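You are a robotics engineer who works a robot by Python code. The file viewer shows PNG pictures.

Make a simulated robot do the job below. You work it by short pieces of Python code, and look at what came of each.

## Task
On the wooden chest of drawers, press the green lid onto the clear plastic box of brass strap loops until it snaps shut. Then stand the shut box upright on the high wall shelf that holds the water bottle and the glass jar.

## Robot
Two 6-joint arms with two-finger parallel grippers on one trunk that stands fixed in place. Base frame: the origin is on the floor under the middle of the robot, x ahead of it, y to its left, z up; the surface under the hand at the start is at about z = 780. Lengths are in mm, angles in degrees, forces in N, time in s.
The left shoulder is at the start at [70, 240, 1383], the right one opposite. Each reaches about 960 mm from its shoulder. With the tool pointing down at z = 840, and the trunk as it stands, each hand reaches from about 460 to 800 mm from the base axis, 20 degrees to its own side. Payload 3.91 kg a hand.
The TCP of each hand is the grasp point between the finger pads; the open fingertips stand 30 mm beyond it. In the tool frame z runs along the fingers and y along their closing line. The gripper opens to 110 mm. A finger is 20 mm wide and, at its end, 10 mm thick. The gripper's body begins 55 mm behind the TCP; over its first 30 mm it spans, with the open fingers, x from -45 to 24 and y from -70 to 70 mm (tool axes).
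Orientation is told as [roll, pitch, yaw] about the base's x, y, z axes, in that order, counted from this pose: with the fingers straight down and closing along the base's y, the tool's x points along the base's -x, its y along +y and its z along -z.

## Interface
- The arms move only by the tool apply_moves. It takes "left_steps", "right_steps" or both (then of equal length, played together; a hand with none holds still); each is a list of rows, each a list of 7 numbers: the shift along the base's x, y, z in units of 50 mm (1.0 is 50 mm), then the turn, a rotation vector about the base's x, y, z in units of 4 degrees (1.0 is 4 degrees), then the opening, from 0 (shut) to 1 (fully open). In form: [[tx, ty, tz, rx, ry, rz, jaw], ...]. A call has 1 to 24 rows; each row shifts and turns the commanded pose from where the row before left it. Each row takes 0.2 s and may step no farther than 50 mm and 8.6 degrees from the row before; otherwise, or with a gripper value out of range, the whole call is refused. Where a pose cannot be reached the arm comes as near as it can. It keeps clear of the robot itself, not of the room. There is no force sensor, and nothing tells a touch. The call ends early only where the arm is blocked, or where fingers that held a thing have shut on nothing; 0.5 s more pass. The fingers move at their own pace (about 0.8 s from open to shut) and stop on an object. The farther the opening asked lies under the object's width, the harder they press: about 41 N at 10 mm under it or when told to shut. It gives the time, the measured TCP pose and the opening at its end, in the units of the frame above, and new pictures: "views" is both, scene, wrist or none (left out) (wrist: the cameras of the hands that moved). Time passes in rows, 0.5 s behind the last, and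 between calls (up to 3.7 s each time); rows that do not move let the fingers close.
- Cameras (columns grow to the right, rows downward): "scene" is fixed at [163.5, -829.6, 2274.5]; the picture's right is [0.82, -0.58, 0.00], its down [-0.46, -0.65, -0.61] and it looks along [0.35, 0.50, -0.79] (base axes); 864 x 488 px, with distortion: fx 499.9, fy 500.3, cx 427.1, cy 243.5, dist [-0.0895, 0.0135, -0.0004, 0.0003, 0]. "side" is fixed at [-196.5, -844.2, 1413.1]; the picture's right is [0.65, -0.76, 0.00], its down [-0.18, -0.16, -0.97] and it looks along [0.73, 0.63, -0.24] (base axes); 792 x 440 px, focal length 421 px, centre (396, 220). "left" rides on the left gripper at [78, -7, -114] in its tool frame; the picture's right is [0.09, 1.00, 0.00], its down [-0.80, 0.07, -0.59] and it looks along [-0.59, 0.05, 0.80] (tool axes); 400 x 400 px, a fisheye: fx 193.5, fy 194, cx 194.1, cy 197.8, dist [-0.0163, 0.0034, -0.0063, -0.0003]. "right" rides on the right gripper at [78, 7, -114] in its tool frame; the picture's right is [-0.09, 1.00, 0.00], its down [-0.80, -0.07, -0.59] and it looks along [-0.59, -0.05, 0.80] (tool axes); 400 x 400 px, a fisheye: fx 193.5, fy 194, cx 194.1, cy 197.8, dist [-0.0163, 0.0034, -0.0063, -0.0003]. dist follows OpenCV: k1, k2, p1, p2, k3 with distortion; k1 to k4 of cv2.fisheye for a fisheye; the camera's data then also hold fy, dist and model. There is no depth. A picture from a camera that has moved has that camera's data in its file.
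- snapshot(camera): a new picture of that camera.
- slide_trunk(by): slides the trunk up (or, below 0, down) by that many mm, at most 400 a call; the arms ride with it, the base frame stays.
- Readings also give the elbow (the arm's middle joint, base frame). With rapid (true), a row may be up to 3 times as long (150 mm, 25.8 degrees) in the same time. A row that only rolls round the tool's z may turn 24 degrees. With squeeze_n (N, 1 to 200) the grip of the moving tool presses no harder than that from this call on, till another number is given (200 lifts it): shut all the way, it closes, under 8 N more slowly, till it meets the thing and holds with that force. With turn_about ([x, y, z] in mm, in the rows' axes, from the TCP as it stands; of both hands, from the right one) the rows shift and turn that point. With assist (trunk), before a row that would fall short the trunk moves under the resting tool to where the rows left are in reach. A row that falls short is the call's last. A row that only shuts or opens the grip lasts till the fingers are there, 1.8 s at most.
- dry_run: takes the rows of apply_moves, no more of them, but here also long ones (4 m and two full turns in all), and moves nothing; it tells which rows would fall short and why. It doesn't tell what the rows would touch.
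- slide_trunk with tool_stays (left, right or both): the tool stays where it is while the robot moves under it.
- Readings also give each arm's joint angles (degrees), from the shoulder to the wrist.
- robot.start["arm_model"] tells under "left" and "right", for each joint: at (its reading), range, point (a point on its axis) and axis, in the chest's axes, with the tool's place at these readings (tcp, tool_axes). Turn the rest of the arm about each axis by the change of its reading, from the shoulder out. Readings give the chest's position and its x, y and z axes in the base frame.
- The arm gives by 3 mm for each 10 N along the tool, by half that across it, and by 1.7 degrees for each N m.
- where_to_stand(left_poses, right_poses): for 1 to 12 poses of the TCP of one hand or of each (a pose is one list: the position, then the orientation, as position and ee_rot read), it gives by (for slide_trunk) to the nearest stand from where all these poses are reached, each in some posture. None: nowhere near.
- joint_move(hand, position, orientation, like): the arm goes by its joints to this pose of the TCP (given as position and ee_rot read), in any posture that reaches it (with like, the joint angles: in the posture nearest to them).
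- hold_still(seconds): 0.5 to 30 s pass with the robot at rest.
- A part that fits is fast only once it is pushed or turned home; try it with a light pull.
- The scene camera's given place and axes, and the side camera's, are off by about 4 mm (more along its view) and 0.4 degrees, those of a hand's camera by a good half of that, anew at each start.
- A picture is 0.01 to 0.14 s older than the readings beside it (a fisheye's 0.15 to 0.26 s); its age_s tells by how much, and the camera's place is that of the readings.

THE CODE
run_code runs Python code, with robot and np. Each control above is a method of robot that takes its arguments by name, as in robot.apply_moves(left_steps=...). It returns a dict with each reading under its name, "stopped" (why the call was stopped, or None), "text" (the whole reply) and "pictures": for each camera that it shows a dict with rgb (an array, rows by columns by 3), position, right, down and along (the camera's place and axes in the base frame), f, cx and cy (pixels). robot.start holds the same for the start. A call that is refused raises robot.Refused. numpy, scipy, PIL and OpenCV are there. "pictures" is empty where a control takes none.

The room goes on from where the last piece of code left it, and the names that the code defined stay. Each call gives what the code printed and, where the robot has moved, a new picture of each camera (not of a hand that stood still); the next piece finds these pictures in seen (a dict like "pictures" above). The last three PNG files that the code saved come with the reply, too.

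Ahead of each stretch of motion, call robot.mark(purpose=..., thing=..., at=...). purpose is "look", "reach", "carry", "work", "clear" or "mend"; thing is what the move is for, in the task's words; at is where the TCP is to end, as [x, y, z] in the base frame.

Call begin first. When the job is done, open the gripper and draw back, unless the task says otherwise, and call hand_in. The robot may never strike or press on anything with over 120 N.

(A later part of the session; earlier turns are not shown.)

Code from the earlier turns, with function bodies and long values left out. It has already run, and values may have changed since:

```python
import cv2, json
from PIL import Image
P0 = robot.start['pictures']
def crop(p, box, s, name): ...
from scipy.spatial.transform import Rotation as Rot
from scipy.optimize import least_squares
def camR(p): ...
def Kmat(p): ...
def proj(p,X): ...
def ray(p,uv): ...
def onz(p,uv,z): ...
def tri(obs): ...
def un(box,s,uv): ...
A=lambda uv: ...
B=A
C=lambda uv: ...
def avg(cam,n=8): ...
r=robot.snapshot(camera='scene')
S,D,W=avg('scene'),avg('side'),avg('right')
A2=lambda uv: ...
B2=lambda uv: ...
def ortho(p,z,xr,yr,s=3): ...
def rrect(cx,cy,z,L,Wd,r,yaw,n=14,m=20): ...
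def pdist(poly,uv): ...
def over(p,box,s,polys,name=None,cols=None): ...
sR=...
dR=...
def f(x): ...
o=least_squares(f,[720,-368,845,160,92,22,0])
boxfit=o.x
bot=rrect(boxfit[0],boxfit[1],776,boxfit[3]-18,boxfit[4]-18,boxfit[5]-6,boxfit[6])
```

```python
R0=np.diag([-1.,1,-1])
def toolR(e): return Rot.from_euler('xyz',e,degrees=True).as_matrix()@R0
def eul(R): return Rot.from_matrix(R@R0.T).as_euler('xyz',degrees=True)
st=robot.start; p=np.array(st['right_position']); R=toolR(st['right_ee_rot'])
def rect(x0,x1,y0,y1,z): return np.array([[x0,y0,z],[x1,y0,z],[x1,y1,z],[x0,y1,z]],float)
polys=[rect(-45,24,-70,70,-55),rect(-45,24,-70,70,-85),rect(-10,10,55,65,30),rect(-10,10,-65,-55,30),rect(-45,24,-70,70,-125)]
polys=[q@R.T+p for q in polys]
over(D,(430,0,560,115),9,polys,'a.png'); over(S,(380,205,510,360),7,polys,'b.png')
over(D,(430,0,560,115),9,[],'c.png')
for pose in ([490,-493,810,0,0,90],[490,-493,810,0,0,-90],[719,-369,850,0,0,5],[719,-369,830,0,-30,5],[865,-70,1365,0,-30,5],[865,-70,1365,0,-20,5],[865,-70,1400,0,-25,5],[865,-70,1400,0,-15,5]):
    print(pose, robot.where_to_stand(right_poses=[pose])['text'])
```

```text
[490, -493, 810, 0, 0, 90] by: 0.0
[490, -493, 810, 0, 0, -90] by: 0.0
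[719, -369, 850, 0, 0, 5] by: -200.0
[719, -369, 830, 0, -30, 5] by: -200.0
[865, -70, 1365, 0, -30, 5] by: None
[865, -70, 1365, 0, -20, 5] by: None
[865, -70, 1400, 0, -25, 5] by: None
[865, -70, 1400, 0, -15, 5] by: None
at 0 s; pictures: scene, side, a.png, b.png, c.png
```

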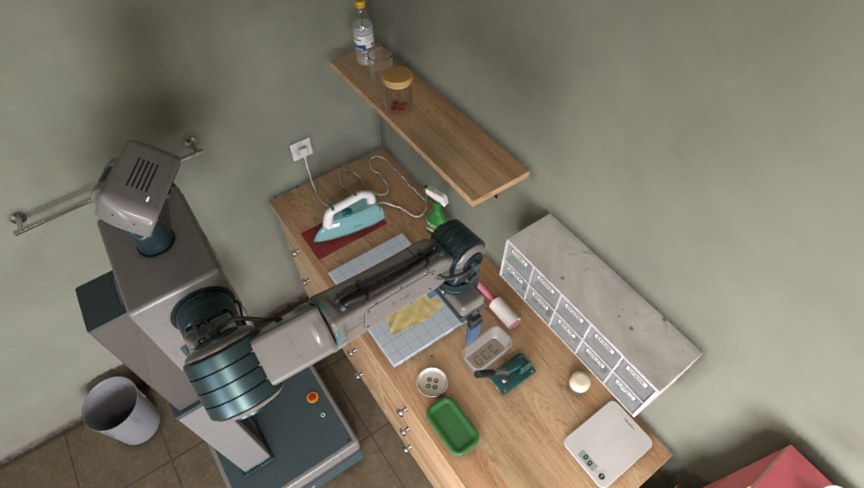

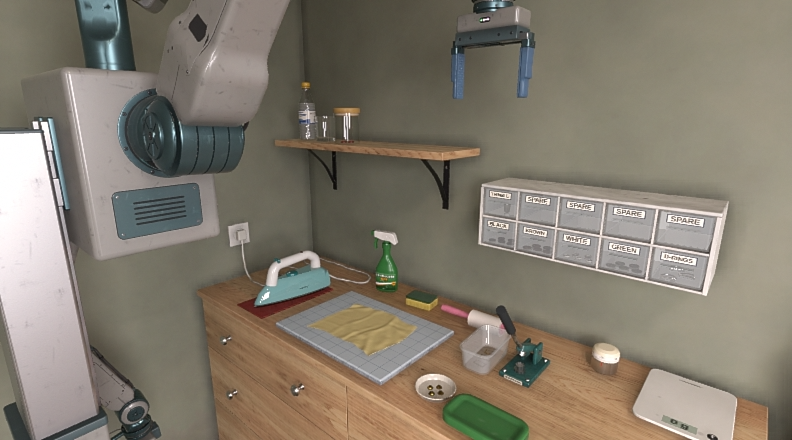

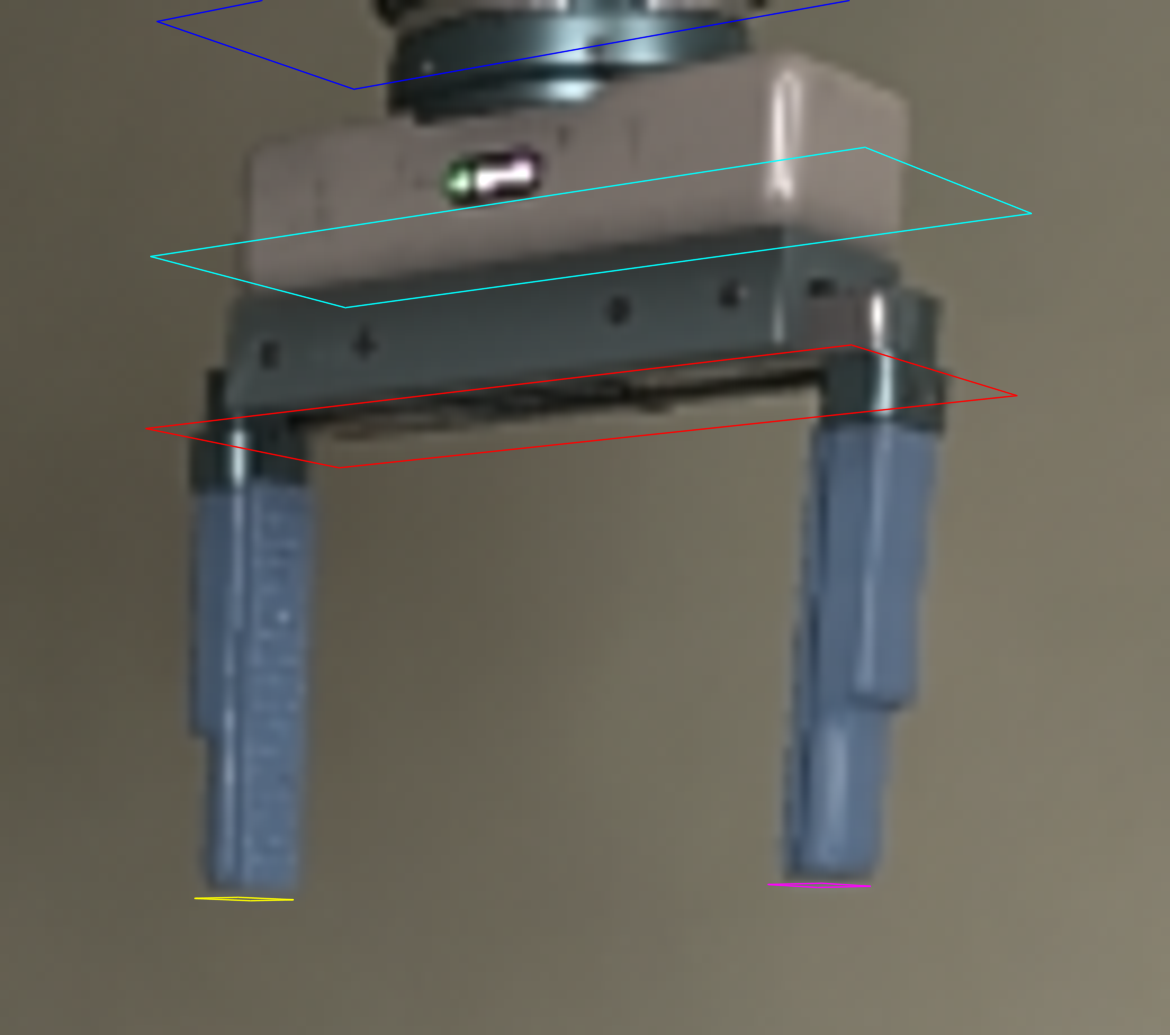

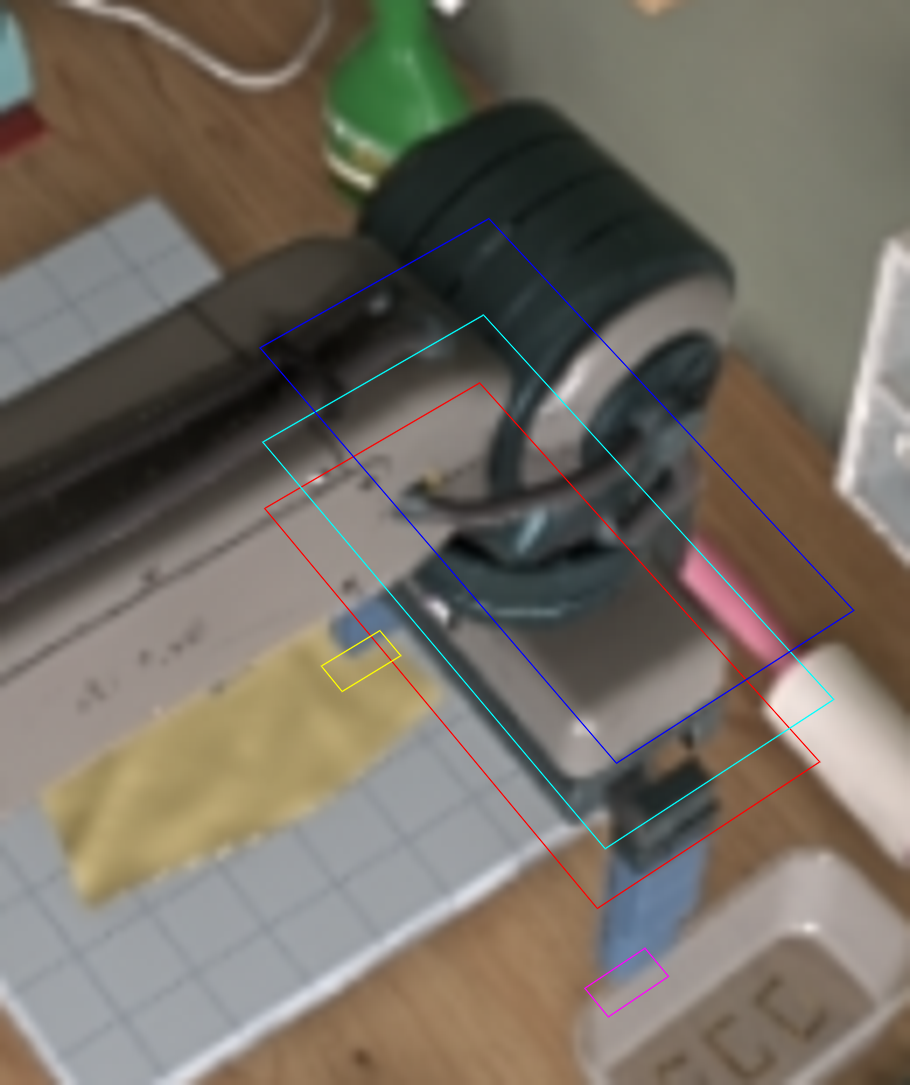

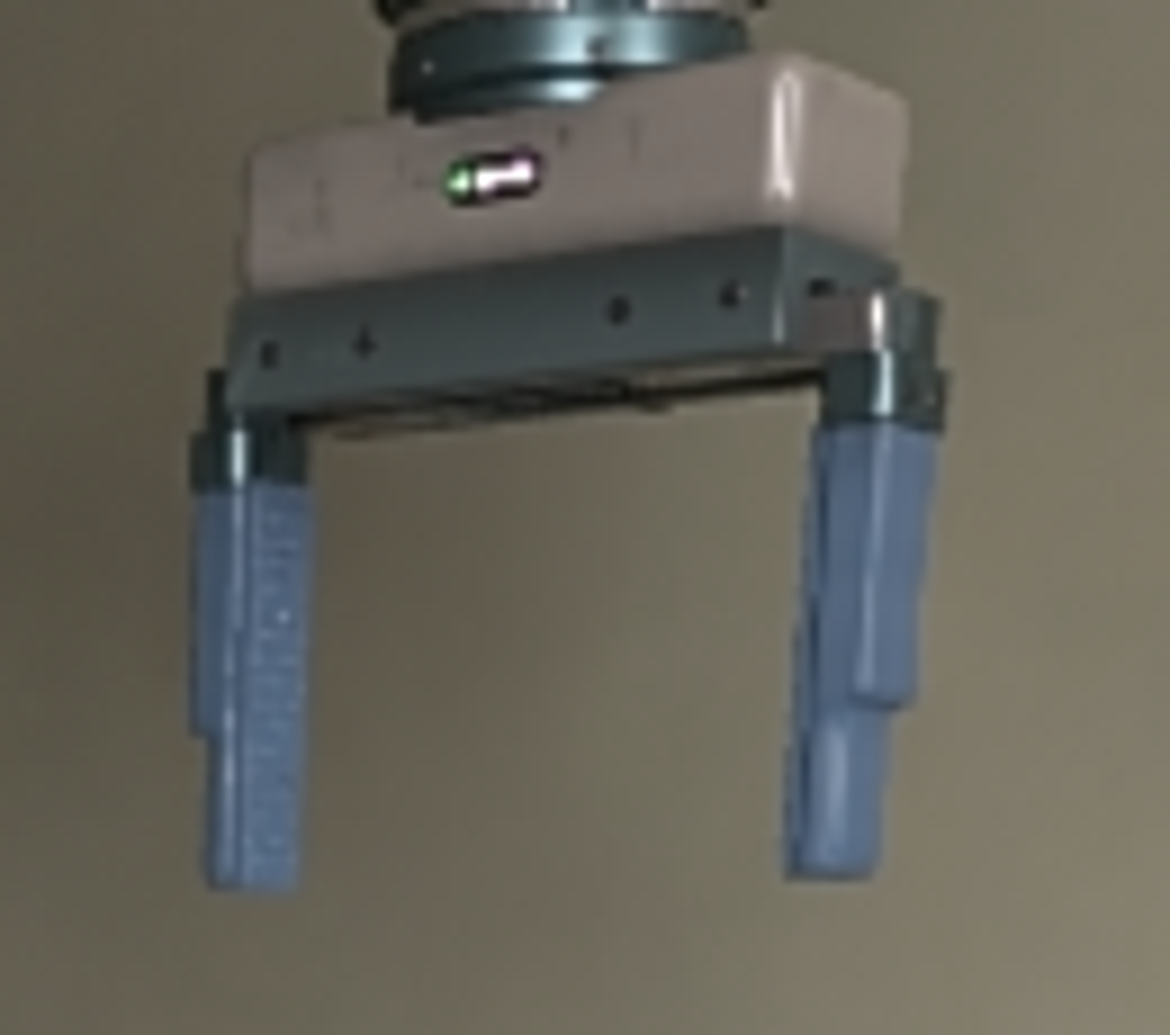

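```python
AM=robot.start['arm_model']['right']
at=np.array(AM['at']); PT=np.array(AM['point']); AX=np.array(AM['axis']); RG=np.array(AM['range'])
def fk(q,chest=(2.2,-1.3,1382.3),full=False):
    R=np.eye(3); t=np.zeros(3); pts=[]
    for i in range(7):
        pts.append(R@PT[i]+t+chest)
        if i==2: continue
        Ri=Rot.from_rotvec(AX[i]/np.linalg.norm(AX[i])*np.radians(q[i]-at[i])).as_matrix(); ti=PT[i]-Ri@PT[i]
        t=R@ti+t; R=R@Ri
    p=R@np.array(AM['tcp'])+t+chest; Rt=R@np.array(AM['tool_axes']).T
    return (p,Rt,np.array(pts)) if full else (p,Rt)
idx=[0,1,3,4,5,6]
def ik(p,R,cz,q0):
    def f(x):
        q=np.zeros(7); q[idx]=x; pp,RR=fk(q,(2.2,-1.3,cz))
        return np.r_[pp-p,Rot.from_matrix(RR@R.T).as_rotvec()*300]
    o=least_squares(f,np.clip(np.array(q0,float)[idx],RG[idx,0]+.01,RG[idx,1]-.01),bounds=(RG[idx,0],RG[idx,1]))
    q=np.zeros(7); q[idx]=o.x; return q,np.linalg.norm(o.fun)
rng=np.random.default_rng(0)
def allik(p,e,cz,n=14):
    out=[]
    for i in range(n):
        q,er=ik(np.array(p,float),toolR(e),cz,rng.uniform(RG[:,0],RG[:,1]))
        if er<1 and not any(np.abs(q-o).max()<2 for o in out): out.append(q)
    return out
for pose,cz in (([490,-493,810,0,0,90],1182),([490,-493,810,0,0,-90],1182),([719,-369,850,0,0,5],1182),([719,-369,830,0,-35,5],1182),([865,-70,1365,0,-30,5],1440),([865,-70,1365,0,-45,5],1440),([462,-479,1468,0,0,0],1382)):
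    print(pose,cz)
    for q in allik(pose[:3],pose[3:],cz): print('   ',q.round(0),fk(q,(2.2,-1.3,cz),True)[2][3].round(0))
for x in (850,865):
  for y in (-110,-70):
    for pt in (-25,-30,-35,-40,-45,-50,-60):
        print(x,y,pt,robot.where_to_stand(right_poses=[[x,y,1365,0,pt,5]])['text'],end=' | ')
    print()
```

```text
[490, -493, 810, 0, 0, 90] 1182
    [  11.   44.    0.  101.   46. -108.  -82.] [ 146. -527.  899.]
    [-58. 136.   0. 101. -60.  25. 108.] [ 330. -527. 1321.]
    [  11.   44.    0.  101. -134.  108.   98.] [ 146. -527.  899.]
    [-58. 136.   0. 101. 120. -25. -72.] [ 330. -527. 1322.]
[490, -493, 810, 0, 0, -90] 1182
    [  11.   44.    0.  101.   46. -108.   98.] [ 145. -527.  899.]
    [  11.   44.    0.  101. -134.  108.  -82.] [ 146. -527.  899.]
    [-58. 136.   0. 101. 120. -25. 108.] [ 330. -527. 1322.]
[719, -369, 850, 0, 0, 5] 1182
    [  47.   13.    0.   64.    9. -111.  -11.] [ 379. -330.  927.]
[719, -369, 830, 0, -35, 5] 1182
    [ 29.  18.   0.  86.  21. -80.  -6.] [ 276. -365.  850.]
[865, -70, 1365, 0, -30, 5] 1440
    [ 75. -14.   0.  47.  -7. -92.   5.] [ 460. -142. 1357.]
[865, -70, 1365, 0, -45, 5] 1440
    [ 65. -15.   0.  62. -11. -83.   3.] [ 439. -132. 1294.]
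[462, -479, 1468, 0, 0, 0] 1382
    [ -2. 141.   0.  98. 140. -81.   5.] [ 104. -500. 1699.]
850 -110 -25 by: 0.0 | 850 -110 -30 by: 0.0 | 850 -110 -35 by: 0.0 | 850 -110 -40 by: 0.0 | 850 -110 -45 by: 0.0 | 850 -110 -50 by: 0.0 | 850 -110 -60 by: 0.0 | 
850 -70 -25 by: None | 850 -70 -30 by: 0.0 | 850 -70 -35 by: 0.0 | 850 -70 -40 by: 0.0 | 850 -70 -45 by: 0.0 | 850 -70 -50 by: 0.0 | 850 -70 -60 by: 0.0 | 
865 -110 -25 by: None | 865 -110 -30 by: 0.0 | 865 -110 -35 by: 0.0 | 865 -110 -40 by: 0.0 | 865 -110 -45 by: 0.0 | 865 -110 -50 by: 0.0 | 865 -110 -60 by: 0.0 | 
865 -70 -25 by: None | 865 -70 -30 by: None | 865 -70 -35 by: 0.0 | 865 -70 -40 by: 0.0 | 865 -70 -45 by: 0.0 | 865 -70 -50 by: 0.0 | 865 -70 -60 by: 0.0 |
at 0 s; pictures: scene, side
```

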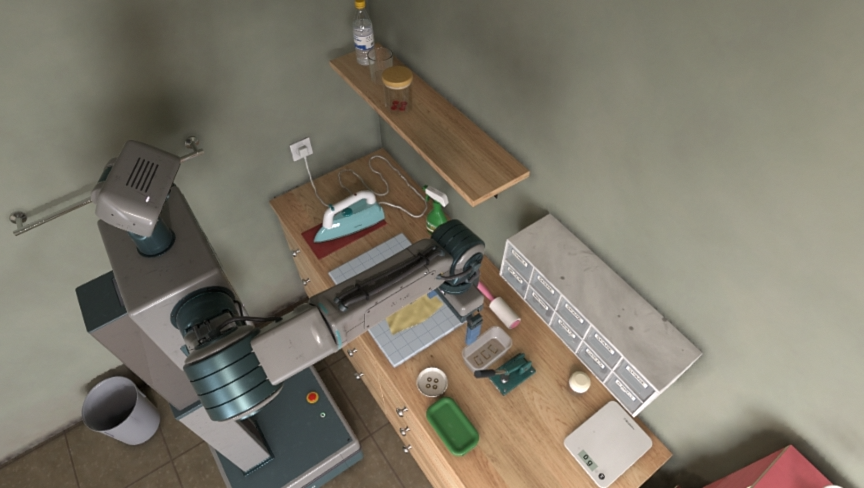

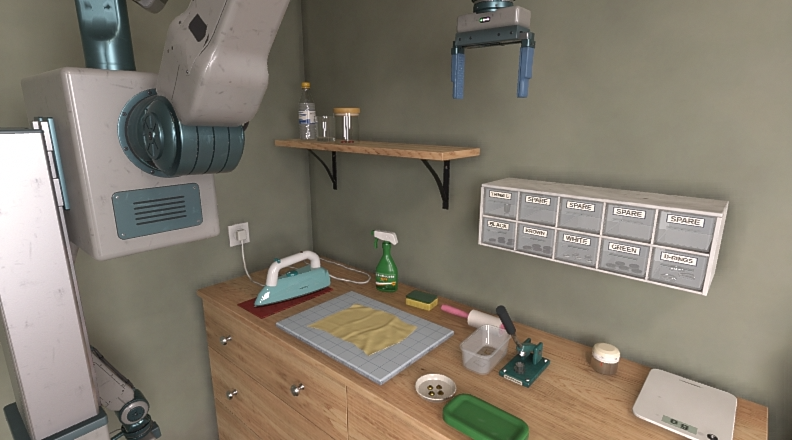

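```python
for cz in (1382,1440):
  for t in (35,40,45):
    print('--- trunk',cz,'tilt',t)
    q=np.array([20,20,0,80,20,-70,0.])
    for name,p,yaw in (('lid pre',[490,-470,900],-89),('lid',[490,-480,808],-89),('mid',[540,-350,930],-30),('box',[706,-370,850],5),('up',[680,-330,1000],5),('up',[680,-300,1200],5),('up',[680,-290,1330],5),('up2',[740,-280,1400],5),('front',[640,-150,1410],5),('over',[850,-90,1415],5),('shelf',[850,-90,1387],5)):
        q,er=ik(np.array(p,float),toolR([0,-t,yaw]),cz,q); pts=fk(q,(2.2,-1.3,cz),True)[2]
        print(name,p,q.round(0),round(er,1),'elbow',pts[3].round(0),'wrist',pts[5].round(0))
```

```text
--- trunk 1382 tilt 35
lid pre [490, -470, 900] [   6.   18.    0.   96.  -17. -101.   84.] 0.0 elbow [ 132. -368.  998.] wrist [ 488. -361. 1056.]
lid [490, -480, 808] [  6.  16.   0.  83. -19. -87.  88.] 0.0 elbow [ 129. -353.  993.] wrist [ 488. -371.  964.]
mid [540, -350, 930] [  1.  10.   0. 109.  -8. -80.  32.] 0.0 elbow [ 101. -313.  980.] wrist [ 446. -296. 1086.]
box [706, -370, 850] [ 22.  14.   0.  68.  20. -56. -13.] 0.0 elbow [ 239. -341. 1023.] wrist [ 597. -380. 1006.]
up [680, -330, 1000] [ 22.  14.   0.  93.  17. -80.  -4.] 0.0 elbow [ 237. -340. 1021.] wrist [ 571. -340. 1156.]
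up [680, -300, 1200] [  39.   12.    0.  104.   15. -107.   -0.] 0.0 elbow [ 337. -324. 1082.] wrist [ 571. -310. 1356.]
up [680, -290, 1330] [  52.   11.    0.  102.   16. -115.    1.] 28.3 elbow [ 400. -319. 1151.] wrist [ 575. -308. 1466.]
up2 [740, -280, 1400] [  66.    7.    0.   86.   10. -115.   -3.] 17.6 elbow [ 452. -287. 1237.] wrist [ 638. -292. 1546.]
front [640, -150, 1410] [  56.  -20.    0.  106.  -23. -115.  -11.] 75.6 elbow [ 399.  -97. 1182.] wrist [ 535. -125. 1515.]
over [850, -90, 1415] [ 81. -13.   0.  52.  -6. -98.   4.] 0.0 elbow [ 469. -151. 1340.] wrist [ 741. -100. 1571.]
shelf [850, -90, 1387] [ 77. -13.   0.  54.  -7. -97.   4.] 0.0 elbow [ 466. -150. 1316.] wrist [ 741. -100. 1543.]
--- trunk 1382 tilt 40
lid pre [490, -470, 900] [  6.  16.   0.  96. -24. -99.  83.] 0.0 elbow [ 131. -352.  993.] wrist [ 488. -348. 1046.]
lid [490, -480, 808] [  6.  14.   0.  82. -26. -86.  89.] 0.0 elbow [ 129. -340.  989.] wrist [ 488. -358.  954.]
mid [540, -350, 930] [ -1.   9.   0. 110. -12. -75.  33.] 0.0 elbow [  87. -305.  978.] wrist [ 434. -289. 1076.]
box [706, -370, 850] [ 20.  15.   0.  69.  22. -50. -13.] 0.0 elbow [ 226. -343. 1017.] wrist [ 584. -381.  996.]
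up [680, -330, 1000] [ 19.  15.   0.  95.  18. -74.  -3.] 0.0 elbow [ 222. -344. 1016.] wrist [ 558. -341. 1146.]
up [680, -300, 1200] [  36.   12.    0.  107.   16. -102.    1.] 0.0 elbow [ 324. -329. 1072.] wrist [ 558. -311. 1346.]
up [680, -290, 1330] [  51.   11.    0.  105.   16. -115.    1.] 9.0 elbow [ 398. -318. 1147.] wrist [ 560. -303. 1469.]
up2 [740, -280, 1400] [  65.    7.    0.   90.   10. -115.   -2.] 0.0 elbow [ 448. -289. 1228.] wrist [ 618. -291. 1546.]
front [640, -150, 1410] [  55.  -20.    0.  109.  -21. -115.  -10.] 56.8 elbow [ 400. -103. 1179.] wrist [ 523. -135. 1517.]
over [850, -90, 1415] [ 78. -13.   0.  57.  -7. -96.   4.] 0.0 elbow [ 466. -148. 1318.] wrist [ 728. -101. 1561.]
shelf [850, -90, 1387] [ 74. -13.   0.  60.  -8. -94.   3.] 0.0 elbow [ 461. -146. 1295.] wrist [ 728. -101. 1533.]
--- trunk 1382 tilt 45
lid pre [490, -470, 900] [  6.  14.   0.  95. -31. -97.  83.] 0.0 elbow [ 130. -338.  989.] wrist [ 488. -336. 1034.]
lid [490, -480, 808] [  6.  12.   0.  80. -33. -85.  91.] 0.0 elbow [ 130. -328.  987.] wrist [ 488. -346.  942.]
mid [540, -350, 930] [ -2.   8.   0. 110. -16. -69.  34.] 0.0 elbow [  74. -297.  977.] wrist [ 424. -283. 1064.]
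box [706, -370, 850] [ 18.  15.   0.  70.  24. -44. -15.] 0.0 elbow [ 215. -345. 1013.] wrist [ 572. -382.  984.]
up [680, -330, 1000] [ 17.  15.   0.  96.  18. -68.  -3.] 0.0 elbow [ 207. -347. 1011.] wrist [ 546. -342. 1134.]
up [680, -300, 1200] [ 34.  13.   0. 109.  17. -97.   1.] 0.0 elbow [ 310. -334. 1063.] wrist [ 546. -312. 1334.]
up [680, -290, 1330] [  50.   11.    0.  108.   16. -112.    2.] 0.0 elbow [ 391. -320. 1139.] wrist [ 546. -302. 1464.]
up2 [740, -280, 1400] [  63.    7.    0.   93.   11. -111.   -2.] 0.0 elbow [ 441. -292. 1214.] wrist [ 606. -292. 1534.]
front [640, -150, 1410] [  55.  -19.    0.  111.  -18. -115.  -10.] 38.1 elbow [ 401. -110. 1176.] wrist [ 511. -145. 1518.]
over [850, -90, 1415] [ 75. -13.   0.  62.  -8. -92.   3.] 0.0 elbow [ 461. -145. 1298.] wrist [ 716. -102. 1549.]
shelf [850, -90, 1387] [ 72. -14.   0.  64.  -9. -91.   3.] 0.0 elbow [ 455. -143. 1276.] wrist [ 716. -102. 1521.]
--- trunk 1440 tilt 35
lid pre [490, -470, 900] [  5.  16.   0.  88. -19. -92.  87.] 0.0 elbow [ 128. -353. 1050.] wrist [ 488. -361. 1056.]
lid [490, -480, 808] [  7.  14.   0.  72. -22. -78.  92.] 0.0 elbow [ 139. -339. 1049.] wrist [ 488. -371.  964.]
mid [540, -350, 930] [ -0.   9.   0. 102. -10. -71.  33.] 0.0 elbow [  89. -304. 1036.] wrist [ 446. -296. 1086.]
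box [706, -370, 850] [ 23.  13.   0.  57.  22. -47. -17.] 0.0 elbow [ 248. -332. 1082.] wrist [ 597. -380. 1006.]
up [680, -330, 1000] [ 19.  13.   0.  88.  16. -72.  -6.] 0.0 elbow [ 221. -332. 1070.] wrist [ 571. -340. 1156.]
up [680, -300, 1200] [  33.   11.    0.  103.   15. -100.   -1.] 0.0 elbow [ 304. -322. 1114.] wrist [ 571. -310. 1356.]
up [680, -290, 1330] [  47.   10.    0.  104.   14. -115.    0.] 3.9 elbow [ 378. -313. 1179.] wrist [ 572. -301. 1483.]
up2 [740, -280, 1400] [  60.    7.    0.   90.   10. -115.   -3.] 0.0 elbow [ 433. -287. 1254.] wrist [ 631. -290. 1556.]
front [640, -150, 1410] [  49.  -20.    0.  109.  -21. -115.  -11.] 53.0 elbow [ 377. -102. 1205.] wrist [ 532. -135. 1529.]
over [850, -90, 1415] [ 74. -13.   0.  57.  -7. -96.   3.] 0.0 elbow [ 460. -148. 1350.] wrist [ 741. -100. 1571.]
shelf [850, -90, 1387] [ 71. -13.   0.  58.  -8. -95.   3.] 0.0 elbow [ 455. -147. 1329.] wrist [ 741. -100. 1543.]
--- trunk 1440 tilt 40
lid pre [490, -470, 900] [  5.  14.   0.  88. -26. -91.  87.] 0.0 elbow [ 127. -339. 1047.] wrist [ 488. -348. 1046.]
lid [490, -480, 808] [  7.  12.   0.  71. -28. -78.  94.] 0.0 elbow [ 141. -328. 1046.] wrist [ 488. -358.  954.]
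mid [540, -350, 930] [ -2.   8.   0. 102. -14. -66.  35.] 0.0 elbow [  76. -297. 1034.] wrist [ 434. -289. 1076.]
box [706, -370, 850] [ 22.  13.   0.  58.  24. -41. -18.] 0.0 elbow [ 236. -333. 1077.] wrist [ 584. -381.  996.]
up [680, -330, 1000] [ 17.  13.   0.  89.  17. -66.  -6.] 0.0 elbow [ 207. -335. 1065.] wrist [ 558. -341. 1146.]
up [680, -300, 1200] [ 30.  12.   0. 105.  15. -95.  -0.] 0.0 elbow [ 290. -327. 1105.] wrist [ 558. -311. 1346.]
up [680, -290, 1330] [  45.   11.    0.  107.   15. -111.    1.] 0.0 elbow [ 369. -317. 1169.] wrist [ 558. -301. 1476.]
up2 [740, -280, 1400] [  58.    7.    0.   93.   11. -111.   -2.] 0.0 elbow [ 426. -291. 1241.] wrist [ 618. -291. 1546.]
front [640, -150, 1410] [  49.  -19.    0.  112.  -19. -115.  -10.] 34.4 elbow [ 378. -109. 1202.] wrist [ 520. -146. 1531.]
over [850, -90, 1415] [ 71. -13.   0.  62.  -8. -93.   3.] 0.0 elbow [ 454. -145. 1330.] wrist [ 728. -101. 1561.]
shelf [850, -90, 1387] [ 68. -14.   0.  63.  -9. -91.   2.] 0.0 elbow [ 448. -144. 1310.] wrist [ 728. -101. 1533.]
--- trunk 1440 tilt 45
lid pre [490, -470, 900] [  5.  12.   0.  86. -33. -90.  88.] 0.0 elbow [ 127. -327. 1044.] wrist [ 488. -336. 1034.]
lid [490, -480, 808] [  7.  11.   0.  69. -35. -77.  96.] 0.0 elbow [ 143. -318. 1044.] wrist [ 488. -346.  942.]
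mid [540, -350, 930] [ -4.   7.   0. 102. -18. -60.  37.] 0.0 elbow [  64. -289. 1034.] wrist [ 424. -283. 1064.]
box [706, -370, 850] [ 20.  13.   0.  58.  28. -35. -21.] 0.0 elbow [ 226. -334. 1073.] wrist [ 572. -382.  984.]
up [680, -330, 1000] [ 15.  14.   0.  90.  18. -60.  -6.] 0.0 elbow [ 193. -337. 1061.] wrist [ 546. -342. 1134.]
up [680, -300, 1200] [ 28.  13.   0. 107.  16. -89.   0.] 0.0 elbow [ 275. -331. 1097.] wrist [ 546. -312. 1334.]
up [680, -290, 1330] [  42.   11.    0.  109.   16. -106.    1.] 0.0 elbow [ 357. -322. 1158.] wrist [ 546. -302. 1464.]
up2 [740, -280, 1400] [  55.    8.    0.   96.   12. -107.   -2.] 0.0 elbow [ 417. -295. 1227.] wrist [ 606. -292. 1534.]
front [640, -150, 1410] [  49.  -18.    0.  114.  -16. -115.  -10.] 15.7 elbow [ 378. -117. 1198.] wrist [ 507. -155. 1533.]
over [850, -90, 1415] [ 68. -14.   0.  66.  -9. -89.   2.] 0.0 elbow [ 448. -142. 1312.] wrist [ 716. -102. 1549.]
shelf [850, -90, 1387] [ 65. -14.   0.  67. -10. -88.   2.] 0.0 elbow [ 440. -141. 1292.] wrist [ 716. -102. 1521.]
at 0 s; pictures: none, as the robot has not moved
```

```python
from scipy.spatial import ConvexHull
from scipy import ndimage as ndi
print('scratch',tri([(S,un((415,385),10,(350,400))),(D,un((435,360),10,(460,600)))]),tri([(S,un((415,385),10,(385,540))),(D,un((435,360),10,(590,738)))]))
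def green_contour(p,seed,up=6,thr=None):
    im=np.array(p['rgb']).astype(np.float32); g=im[...,1]-im[...,0]
    g=cv2.resize(g,None,fx=up,fy=up,interpolation=cv2.INTER_CUBIC)
    m=g>(thr if thr is not None else 5)
    lab,n=ndi.label(m); l=lab[int((seed[1]+.5)*up),int((seed[0]+.5)*up)]
    c=max(cv2.findContours((lab==l).astype(np.uint8),cv2.RETR_EXTERNAL,cv2.CHAIN_APPROX_NONE)[0],key=len)[:,0].astype(float)
    c=(c+.5)/up-.5; h,w=im.shape[:2]
    return c[(c[:,0]>2)&(c[:,0]<w-3)&(c[:,1]>2)&(c[:,1]<h-3)]
def lidpts(cx,cy,z,L,Wd,r,yaw,h):
    return np.vstack([rrect(cx,cy,z,L,Wd,r,yaw),rrect(cx,cy,z+h-3,L,Wd,r,yaw),rrect(cx,cy,z+h,L-6,Wd-6,r-3,yaw)])
def sil(p,P):
    o=np.array(p['position']); d=P-o; ax=d.mean(0); ax/=np.linalg.norm(ax); e1=np.cross(ax,[.3,.5,.1]); e1/=np.linalg.norm(e1); e2=np.cross(ax,e1)
    q=np.c_[d@e1,d@e2]/(d@ax)[:,None]; v=ConvexHull(q).vertices; Q=P[v]; out=[]
    for a,b in zip(Q,np.roll(Q,-1,0)):
        n=max(1,int(np.linalg.norm(b-a)/5)); out.append(np.linspace(a,b,n+1)[:-1])
    return np.vstack(out)
cS=green_contour(S,(452,425))[::12]; cD=green_contour(D,(480,415))[::12]
def f(x):
    P=lidpts(*x); return np.r_[pdist(proj(S,sil(S,P)),cS),pdist(proj(D,sil(D,P)),cD)]
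o=least_squares(f,[490,-493,777,170,95,26,91,17],loss='soft_l1',f_scale=.5); print(o.x,np.std(o.fun)); lidfit=o.x
q0=np.array(robot.start['right_joint angles'])
for pose in ([490,-420,1130,0,-20,-35],[500,-440,1130,0,-20,-30],[490,-440,1110,0,-25,-45]):
    q1,er=ik(np.array(pose[:3],float),toolR(pose[3:]),1382,[20,20,0,100,10,-100,30]); print(pose,q1.round(0),er)
    for s in np.linspace(0,1,9):
        pp,RR,pts=fk(q0+(q1-q0)*s,full=True); print('   ',pp.round(0),eul(RR).round(0),pts[3].round(0))
```

```text
scratch (array([ 485.6, -488.4,  796.1]), [array([0.2, 0.2]), array([-0.4, -0.1])]) (array([ 469.8, -526.9,  794.3]), [array([0.2, 0.2]), array([-0.4, -0.2])])
[ 490.91 -493.43  783.48  170.96   97.43   31.75   89.56   17.11] 0.2821779170010827
[490, -420, 1130, 0, -20, -35] [  14.   43.    0.  124.   36. -115.   53.] 11.0882057159868
    [ 462. -477. 1471.] [-0. -0.  0.] [ 104. -497. 1701.]
    [ 440. -522. 1415.] [-1.  3. -2.] [  92. -559. 1640.]
    [ 426. -550. 1356.] [-3.  4. -4.] [  85. -607. 1567.]
    [ 422. -562. 1296.] [-5.  3. -6.] [  84. -638. 1485.]
    [ 427. -558. 1242.] [-6.  0. -8.] [  89. -650. 1399.]
    [ 439. -540. 1195.] [ -7.  -4. -12.] [ 101. -643. 1313.]
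    [ 456. -510. 1159.] [ -7. -10. -17.] [ 118. -618. 1231.]
    [ 473. -471. 1137.] [ -4. -16. -25.] [ 140. -576. 1157.]
    [ 488. -426. 1127.] [  2. -21. -35.] [ 164. -518. 1096.]
[500, -440, 1130, 0, -20, -30] [  16.   44.    0.  121.   38. -114.   47.] 3.150759147947565e-13
    [ 462. -477. 1471.] [-0. -0.  0.] [ 104. -497. 1701.]
    [ 441. -523. 1419.] [-1.  2. -2.] [  92. -559. 1641.]
    [ 429. -553. 1362.] [-3.  3. -3.] [  84. -606. 1569.]
    [ 426. -567. 1305.] [-4.  2. -5.] [  83. -637. 1489.]
    [ 432. -566. 1251.] [-6. -1. -7.] [  89. -650. 1404.]
    [ 445. -550. 1204.] [ -7.  -5. -10.] [ 101. -644. 1319.]
    [ 463. -522. 1167.] [ -6. -10. -15.] [ 120. -621. 1239.]
    [ 483. -484. 1142.] [ -4. -15. -21.] [ 144. -581. 1166.]
    [ 500. -440. 1130.] [ -0. -20. -30.] [ 170. -525. 1105.]
[490, -440, 1110, 0, -25, -45] [  12.   39.    0.  123.   24. -115.   57.] 1.9285162062957428
    [ 462. -477. 1471.] [-0. -0.  0.] [ 104. -497. 1701.]
    [ 441. -527. 1412.] [-2.  3. -3.] [  94. -561. 1638.]
    [ 429. -560. 1349.] [-5.  3. -5.] [  87. -610. 1562.]
    [ 427. -575. 1286.] [-8.  2. -8.] [  86. -640. 1476.]
    [ 433. -573. 1229.] [-10.  -2. -11.] [  91. -650. 1387.]
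    [ 446. -556. 1180.] [-11.  -7. -16.] [ 101. -640. 1298.]
    [ 462. -526. 1143.] [-10. -14. -22.] [ 117. -611. 1214.]
    [ 478. -486. 1120.] [ -6. -20. -32.] [ 136. -564. 1139.]
    [ 490. -441. 1110.] [  0. -25. -45.] [ 158. -500. 1078.]
at 0 s; pictures: none, as the robot has not moved
```

```python
pose=[490,-415,1075,0,-25,-38]
q1,er=ik(np.array(pose[:3],float),toolR(pose[3:]),1382,[20,20,0,100,10,-100,30]); print(q1.round(0),er)
robot.mark(purpose='reach',thing='green lid',at=[491,-479,810])
r=robot.joint_move(hand='right',position=pose[:3],orientation=pose[3:],like=[float(v) for v in q1])
print(r['text']); last=r
```

```text
[   9.   34.    0.  124.   19. -111.   49.] 3.689965577823616e-12
clock: 5.5
left_position: [80.5, 310.3, 481.1]
left_ee_rot: [4.5, -5.6, -1.7]
left_grip_width: 110.1
left_joint angles: [-23.8, 4.9, 0.0, 49.7, 0.1, -20.2, 0.5]
left_elbow: [-77.7, 276.1, 999.1]
right_position: [490.4, -414.6, 1074.4]
right_ee_rot: [0.0, -25.1, -38.0]
right_grip_width: 110.2
right_joint angles: [8.9, 33.4, 0.0, 123.9, 19.0, -111.3, 48.9]
right_elbow: [144.0, -467.5, 1046.4]
trunk travel left (down, up): [-878.0, 62.0]
chest position: [2.2, -0.9, 1382.5]
chest axes: [[1.0, 0.0, -0.0009], [0.0, 1.0, 0.0006], [0.0009, -0.0006, 1.0]]
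at 6 s; pictures: scene, right, side
```

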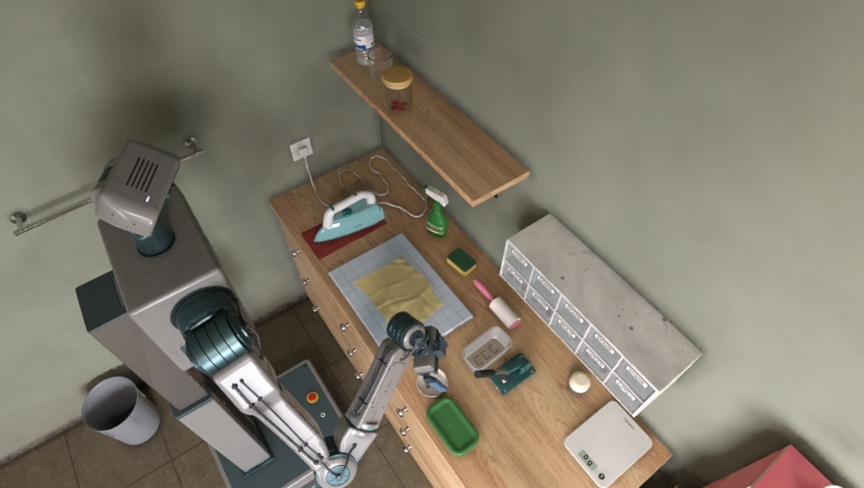

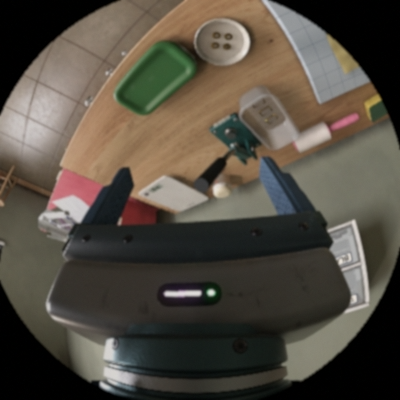

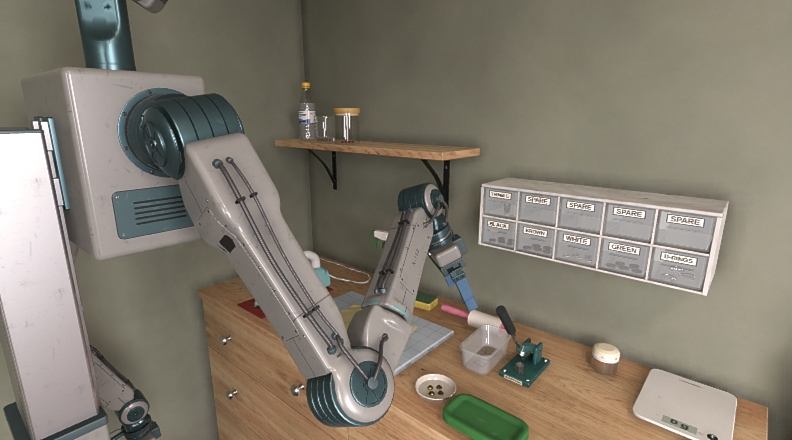

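```python
S1,D1,W1=avg('scene'),avg('side'),avg('right'); pose1=(np.array(last['right_position']),toolR(last['right_ee_rot']))
pose0=(np.array(st['right_position']),toolR(st['right_ee_rot']))
over(W1,(100,10,320,190),6,[rrect(*boxfit),sil(W1,lidpts(*lidfit))],'a.png')
def fingers(pose,w=110):
    p,R=pose
    return [q@R.T+p for q in (rect(-10,10,w/2,w/2+10,30),rect(-10,10,-w/2-10,-w/2,30))]
over(W1,(50,140,350,260),5,fingers(pose1),'b.png')
Image.fromarray(np.hstack([over(S1,(380,305,470,405),9,fingers(pose1)),over(D1,(410,225,500,325),9,fingers(pose1))])).save('c.png')
```

```text
at 6 s; pictures: a.png, b.png, c.png
```

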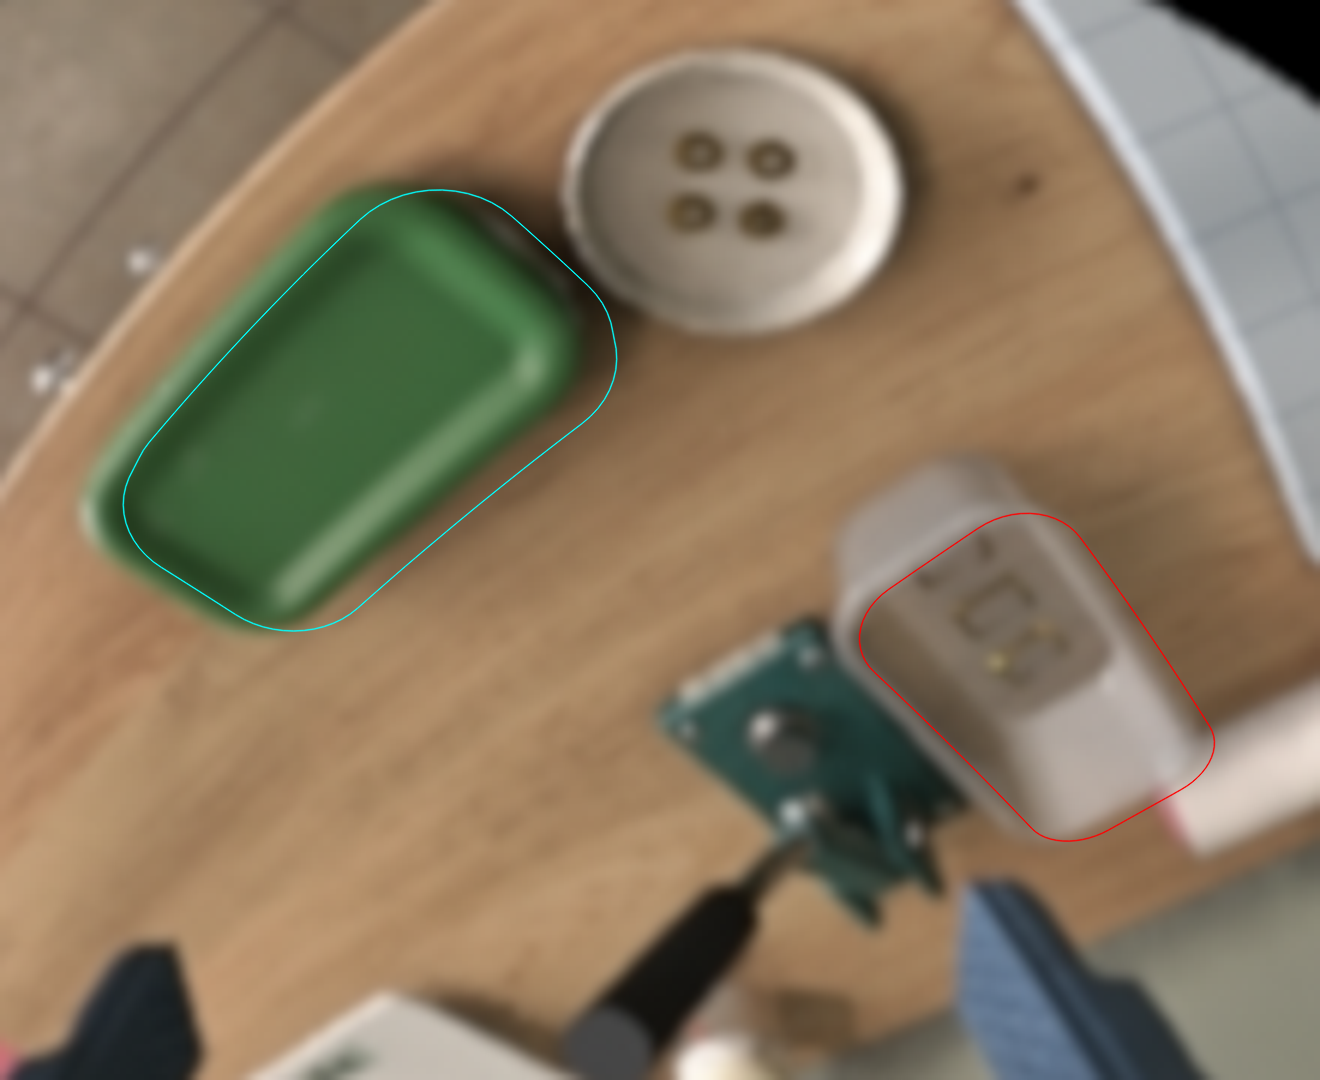

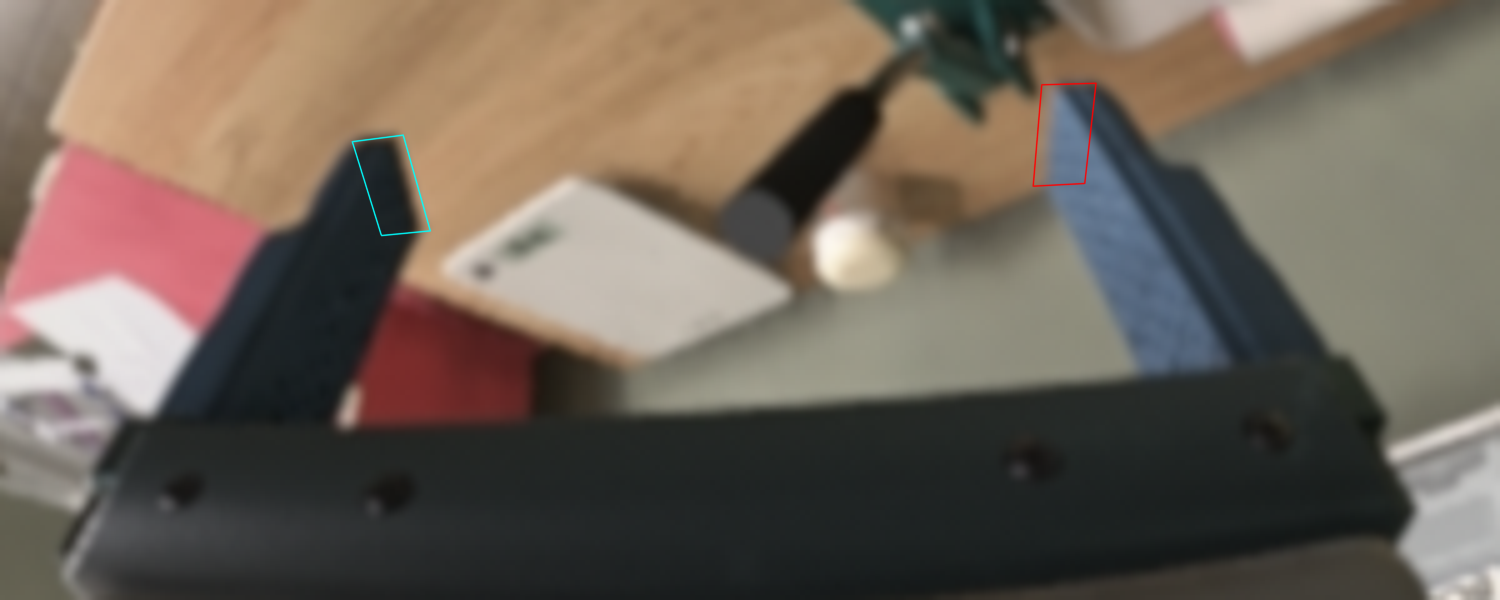

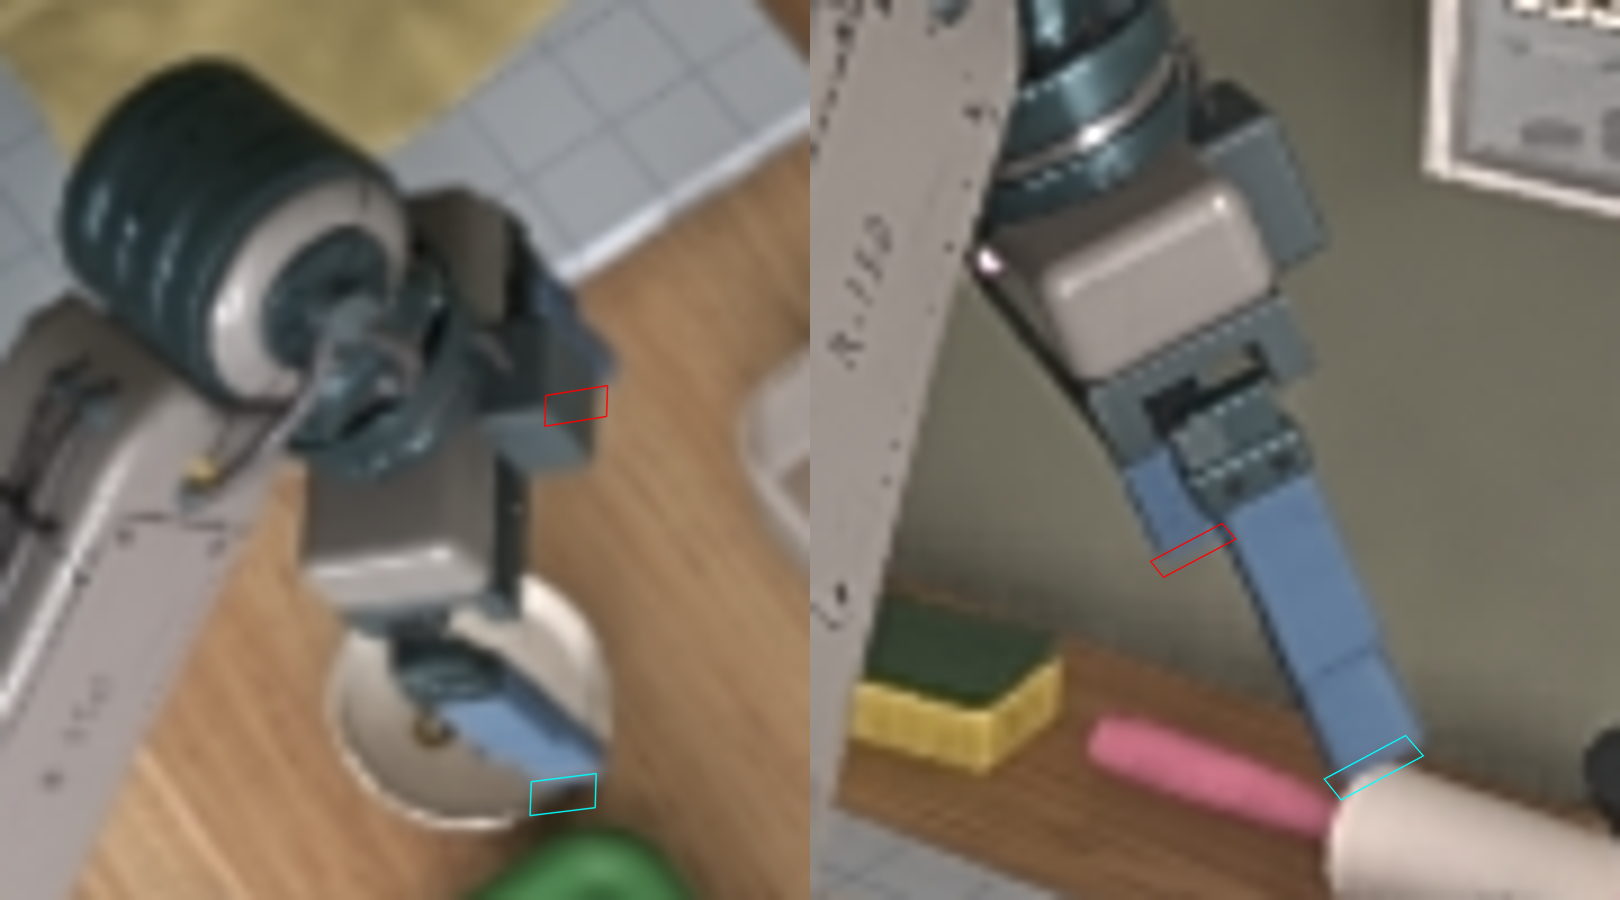

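```python
def adj(p,x):
    # x: shift in camera axes (mm), rotvec in camera axes (deg)
    q=dict(p); R=camR(p); q['position']=np.array(p['position'])+R.T@x[:3]
    R2=Rot.from_rotvec(np.radians(x[3:6])).as_matrix()@R
    q['right'],q['down'],q['along']=R2; return q
E=lambda uv:un((100,10),6,uv)
views={'S':S1,'D':D1,'W0':W,'W1':W1}
OBS={
 'knot':{'S':A((190,397)),'D':B((135,475)),'W0':C((750,357)),'W1':E((1027,185))},
 'ey+':{'S':A((177,538)),'D':B((180,585)),'W0':C((637,265)),'W1':E((771,160))},
 'ex+':{'S':A((217,543)),'D':B((233,581)),'W0':C((607,294)),'W1':E((762,219))},
 'ex-':{'S':A((169,576)),'D':B((190,622)),'W0':C((603,236)),'W1':E((699,152))},
 'ey-':{'S':A((208,581)),'D':B((243,617)),'W0':C((572,267)),'W1':E((691,213))},
 'sNR':{'S':A((630,604)),'D':B((766,542)),'W1':E((688,729))},
 'sNL':{'D':B((628,484)),'W1':E((808,655))},
 'sFR':{'S':A((792,488)),'D':B((875,426))},
 'htip':{'S':un((455,315),12,(272,708)),'W1':E((610,1048)),'W0':C((388,522))},
 'shFR':{'S':A2((817,1006)),'D':B2((913,463))},
 'shFRb':{'S':A2((815,1034)),'D':B2((913,503))},
 'shBR':{'S':A2((1099,855)),'D':B2((1100,439))},
 'shFL':{'S':A2((98,305)),'D':B2((75,401))},
 'jar':{'S':A2((438,372)),'D':B2((435,240))},
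 'cap':{'S':A2((251,18)),'D':B2((229,122))},
 'orgFL':{'S':(506,240),'D':(482,184)},
}
def T(pose,v): return pose[0]+pose[1]@np.array(v,float)
KNOWN=[('D',T(pose0,(0,60,30)),un((430,0),9,(252,889)),.5),('D',T(pose0,(0,-60,30)),un((430,0),9,(831,881)),.5),
 ('S',T(pose0,(10,-65,30)),un((380,205),7,(615,990)),.8),('S',T(pose0,(10,55,30)),un((380,205),7,(350,664)),.8),
 ('S',T(pose1,(0,-65,30)),un((380,305),9,(573,787)),.6),('D',T(pose1,(0,-65,30)),un((410,225),9,(1388-810,770)),.6),
 ('W1',T(pose1,(10,-60.5,30)),un((50,140),5,(376,139)),.7),('W1',T(pose1,(10,60.5,30)),un((50,140),5,(1074,83)),.7)]
def dedupe(c,n=50): return c[::max(1,len(c)//n)]
LIDC={'S':dedupe(green_contour(S1,(452,425))),'D':dedupe(green_contour(D1,(480,415))),'W0':dedupe(green_contour(W,(190,99))),'W1':dedupe(green_contour(W1,(155,77)))}
sig=np.r_[4,4,7,.4,.4,.4, 4,4,7,.4,.4,.4, 2.3,2.3,3,.25,.25,.25]
def BA(verbose=True):
    names=list(OBS); wv=[k for k in views if k[0]=='W']; nb=18+6*len(wv)
    X0=np.concatenate([tri([(views[k],uv) for k,uv in OBS[n].items()])[0] for n in names])
    def cams(x):
        c={'S':adj(views['S'],x[:6]),'D':adj(views['D'],x[6:12])}
        for i,k in enumerate(wv): c[k]=adj(views[k],x[12:18]+x[18+6*i:24+6*i])
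        return c
    def f(x,det=False):
        c=cams(x); X=x[nb+11:].reshape(-1,3); r=[x[:18]/sig,x[18:nb]/np.tile([.4,.4,.4,.08,.08,.08],len(wv))]; d={}
        for n,P in zip(names,X):
            for k,uv in OBS[n].items():
                e=proj(c[k],P)[0]-uv; r.append(e/(.35 if k in 'SD' else .5)); d[n,k]=e
        for i,(k,P,uv,s) in enumerate(KNOWN):
            e=proj(c[k],P)[0]-uv; r.append(e/s); d[i,k]=e
        L=x[nb:nb+8]; P=lidpts(*L); b=x[nb+8:nb+11]; r.append(b/.4)
        r.append([(L[2]-X[0,2])/.5])
        for k,cc in LIDC.items():
            e=pdist(proj(c[k],sil(c[k],P)),cc)-b['SDW'.index(k[0])]; r.append(e/1.0); d['lid',k]=np.array([e.mean(),e.std()])
        return d if det else np.concatenate(r)
    o=least_squares(f,np.r_[np.zeros(nb),lidfit,0,0,0,X0],loss='soft_l1',f_scale=1.5,max_nfev=15,x_scale='jac')
    x=o.x; cov=np.linalg.pinv(o.jac.T@o.jac); sd=np.sqrt(np.diag(cov))
    if verbose:
        print('S',x[:6],'D',x[6:12],'W',x[12:18]); print('lid',x[nb:nb+11],'\n sd',sd[nb:nb+11])
        for n,P,s in zip(names,x[nb+11:].reshape(-1,3),sd[nb+11:].reshape(-1,3)): print(n,P,s)
        print({k:v.round(1).tolist() for k,v in f(x,True).items() if np.abs(v).max()>.6 or k[0]=='lid'})
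    return x[:18],x[nb:nb+8],dict(zip(names,x[nb+11:].reshape(-1,3))),cams(x)
import time; t=time.time()
cal,lid,PTS,CAM=BA(); print(time.time()-t)
```

```text
S [ 2.87  4.15 -0.83  0.16  0.28 -0.12] D [-1.59  0.04 -0.12  0.09  0.03 -0.03] W [-0.38 -0.46  0.56  0.08 -0.03 -0.08]
lid [ 479.94 -498.04  788.94  168.93   96.2    31.     89.39   18.59   -0.07    0.12    0.3 ] 
 sd [0.96 0.96 1.99 1.6  1.44 1.73 0.43 1.83 0.22 0.28 0.22]
knot [ 559.65 -278.04  788.61] [1.52 1.29 2.06]
ey+ [ 509.77 -338.15  786.99] [1.35 1.12 2.26]
ex+ [ 524.49 -353.03  787.73] [1.37 1.1  2.24]
ex- [ 494.96 -353.23  785.97] [1.29 1.09 2.18]
ey- [ 509.34 -368.1   787.43] [1.3  1.07 2.15]
sNR [ 676.3  -504.4   793.58] [1.65 1.19 2.09]
sNL [ 675.56 -444.84  794.2 ] [2.25 1.25 2.4 ]
sFR [ 786.51 -505.19  792.75] [2.33 1.55 2.61]
htip [ 572.67 -473.64 1005.73] [1.09 0.91 1.19]
shFR [ 760.1  -183.92 1310.43] [2.42 2.02 1.71]
shFRb [ 760.38 -184.33 1288.78] [2.41 2.01 1.74]
shBR [ 954.7  -186.98 1312.08] [3.33 2.47 2.2 ]
shFL [ 761.48  610.68 1312.76] [4.9  6.65 3.39]
jar [ 814.5   250.47 1432.04] [3.99 4.38 2.51]
cap [ 858.72  525.22 1522.25] [5.17 6.44 3.01]
orgFL [ 794.77 -290.24 1230.2 ] [2.33 1.74 1.72]
{('knot', 'D'): [0.2, -1.3], ('ey-', 'W0'): [0.8, -0.1], ('lid', 'S'): [-0.0, 0.2], ('lid', 'D'): [0.0, 0.2], ('lid', 'W0'): [0.0, 0.3], ('lid', 'W1'): [-0.0, 0.4]}
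12.284652471542358
at 6 s; pictures: none, as the robot has not moved
```

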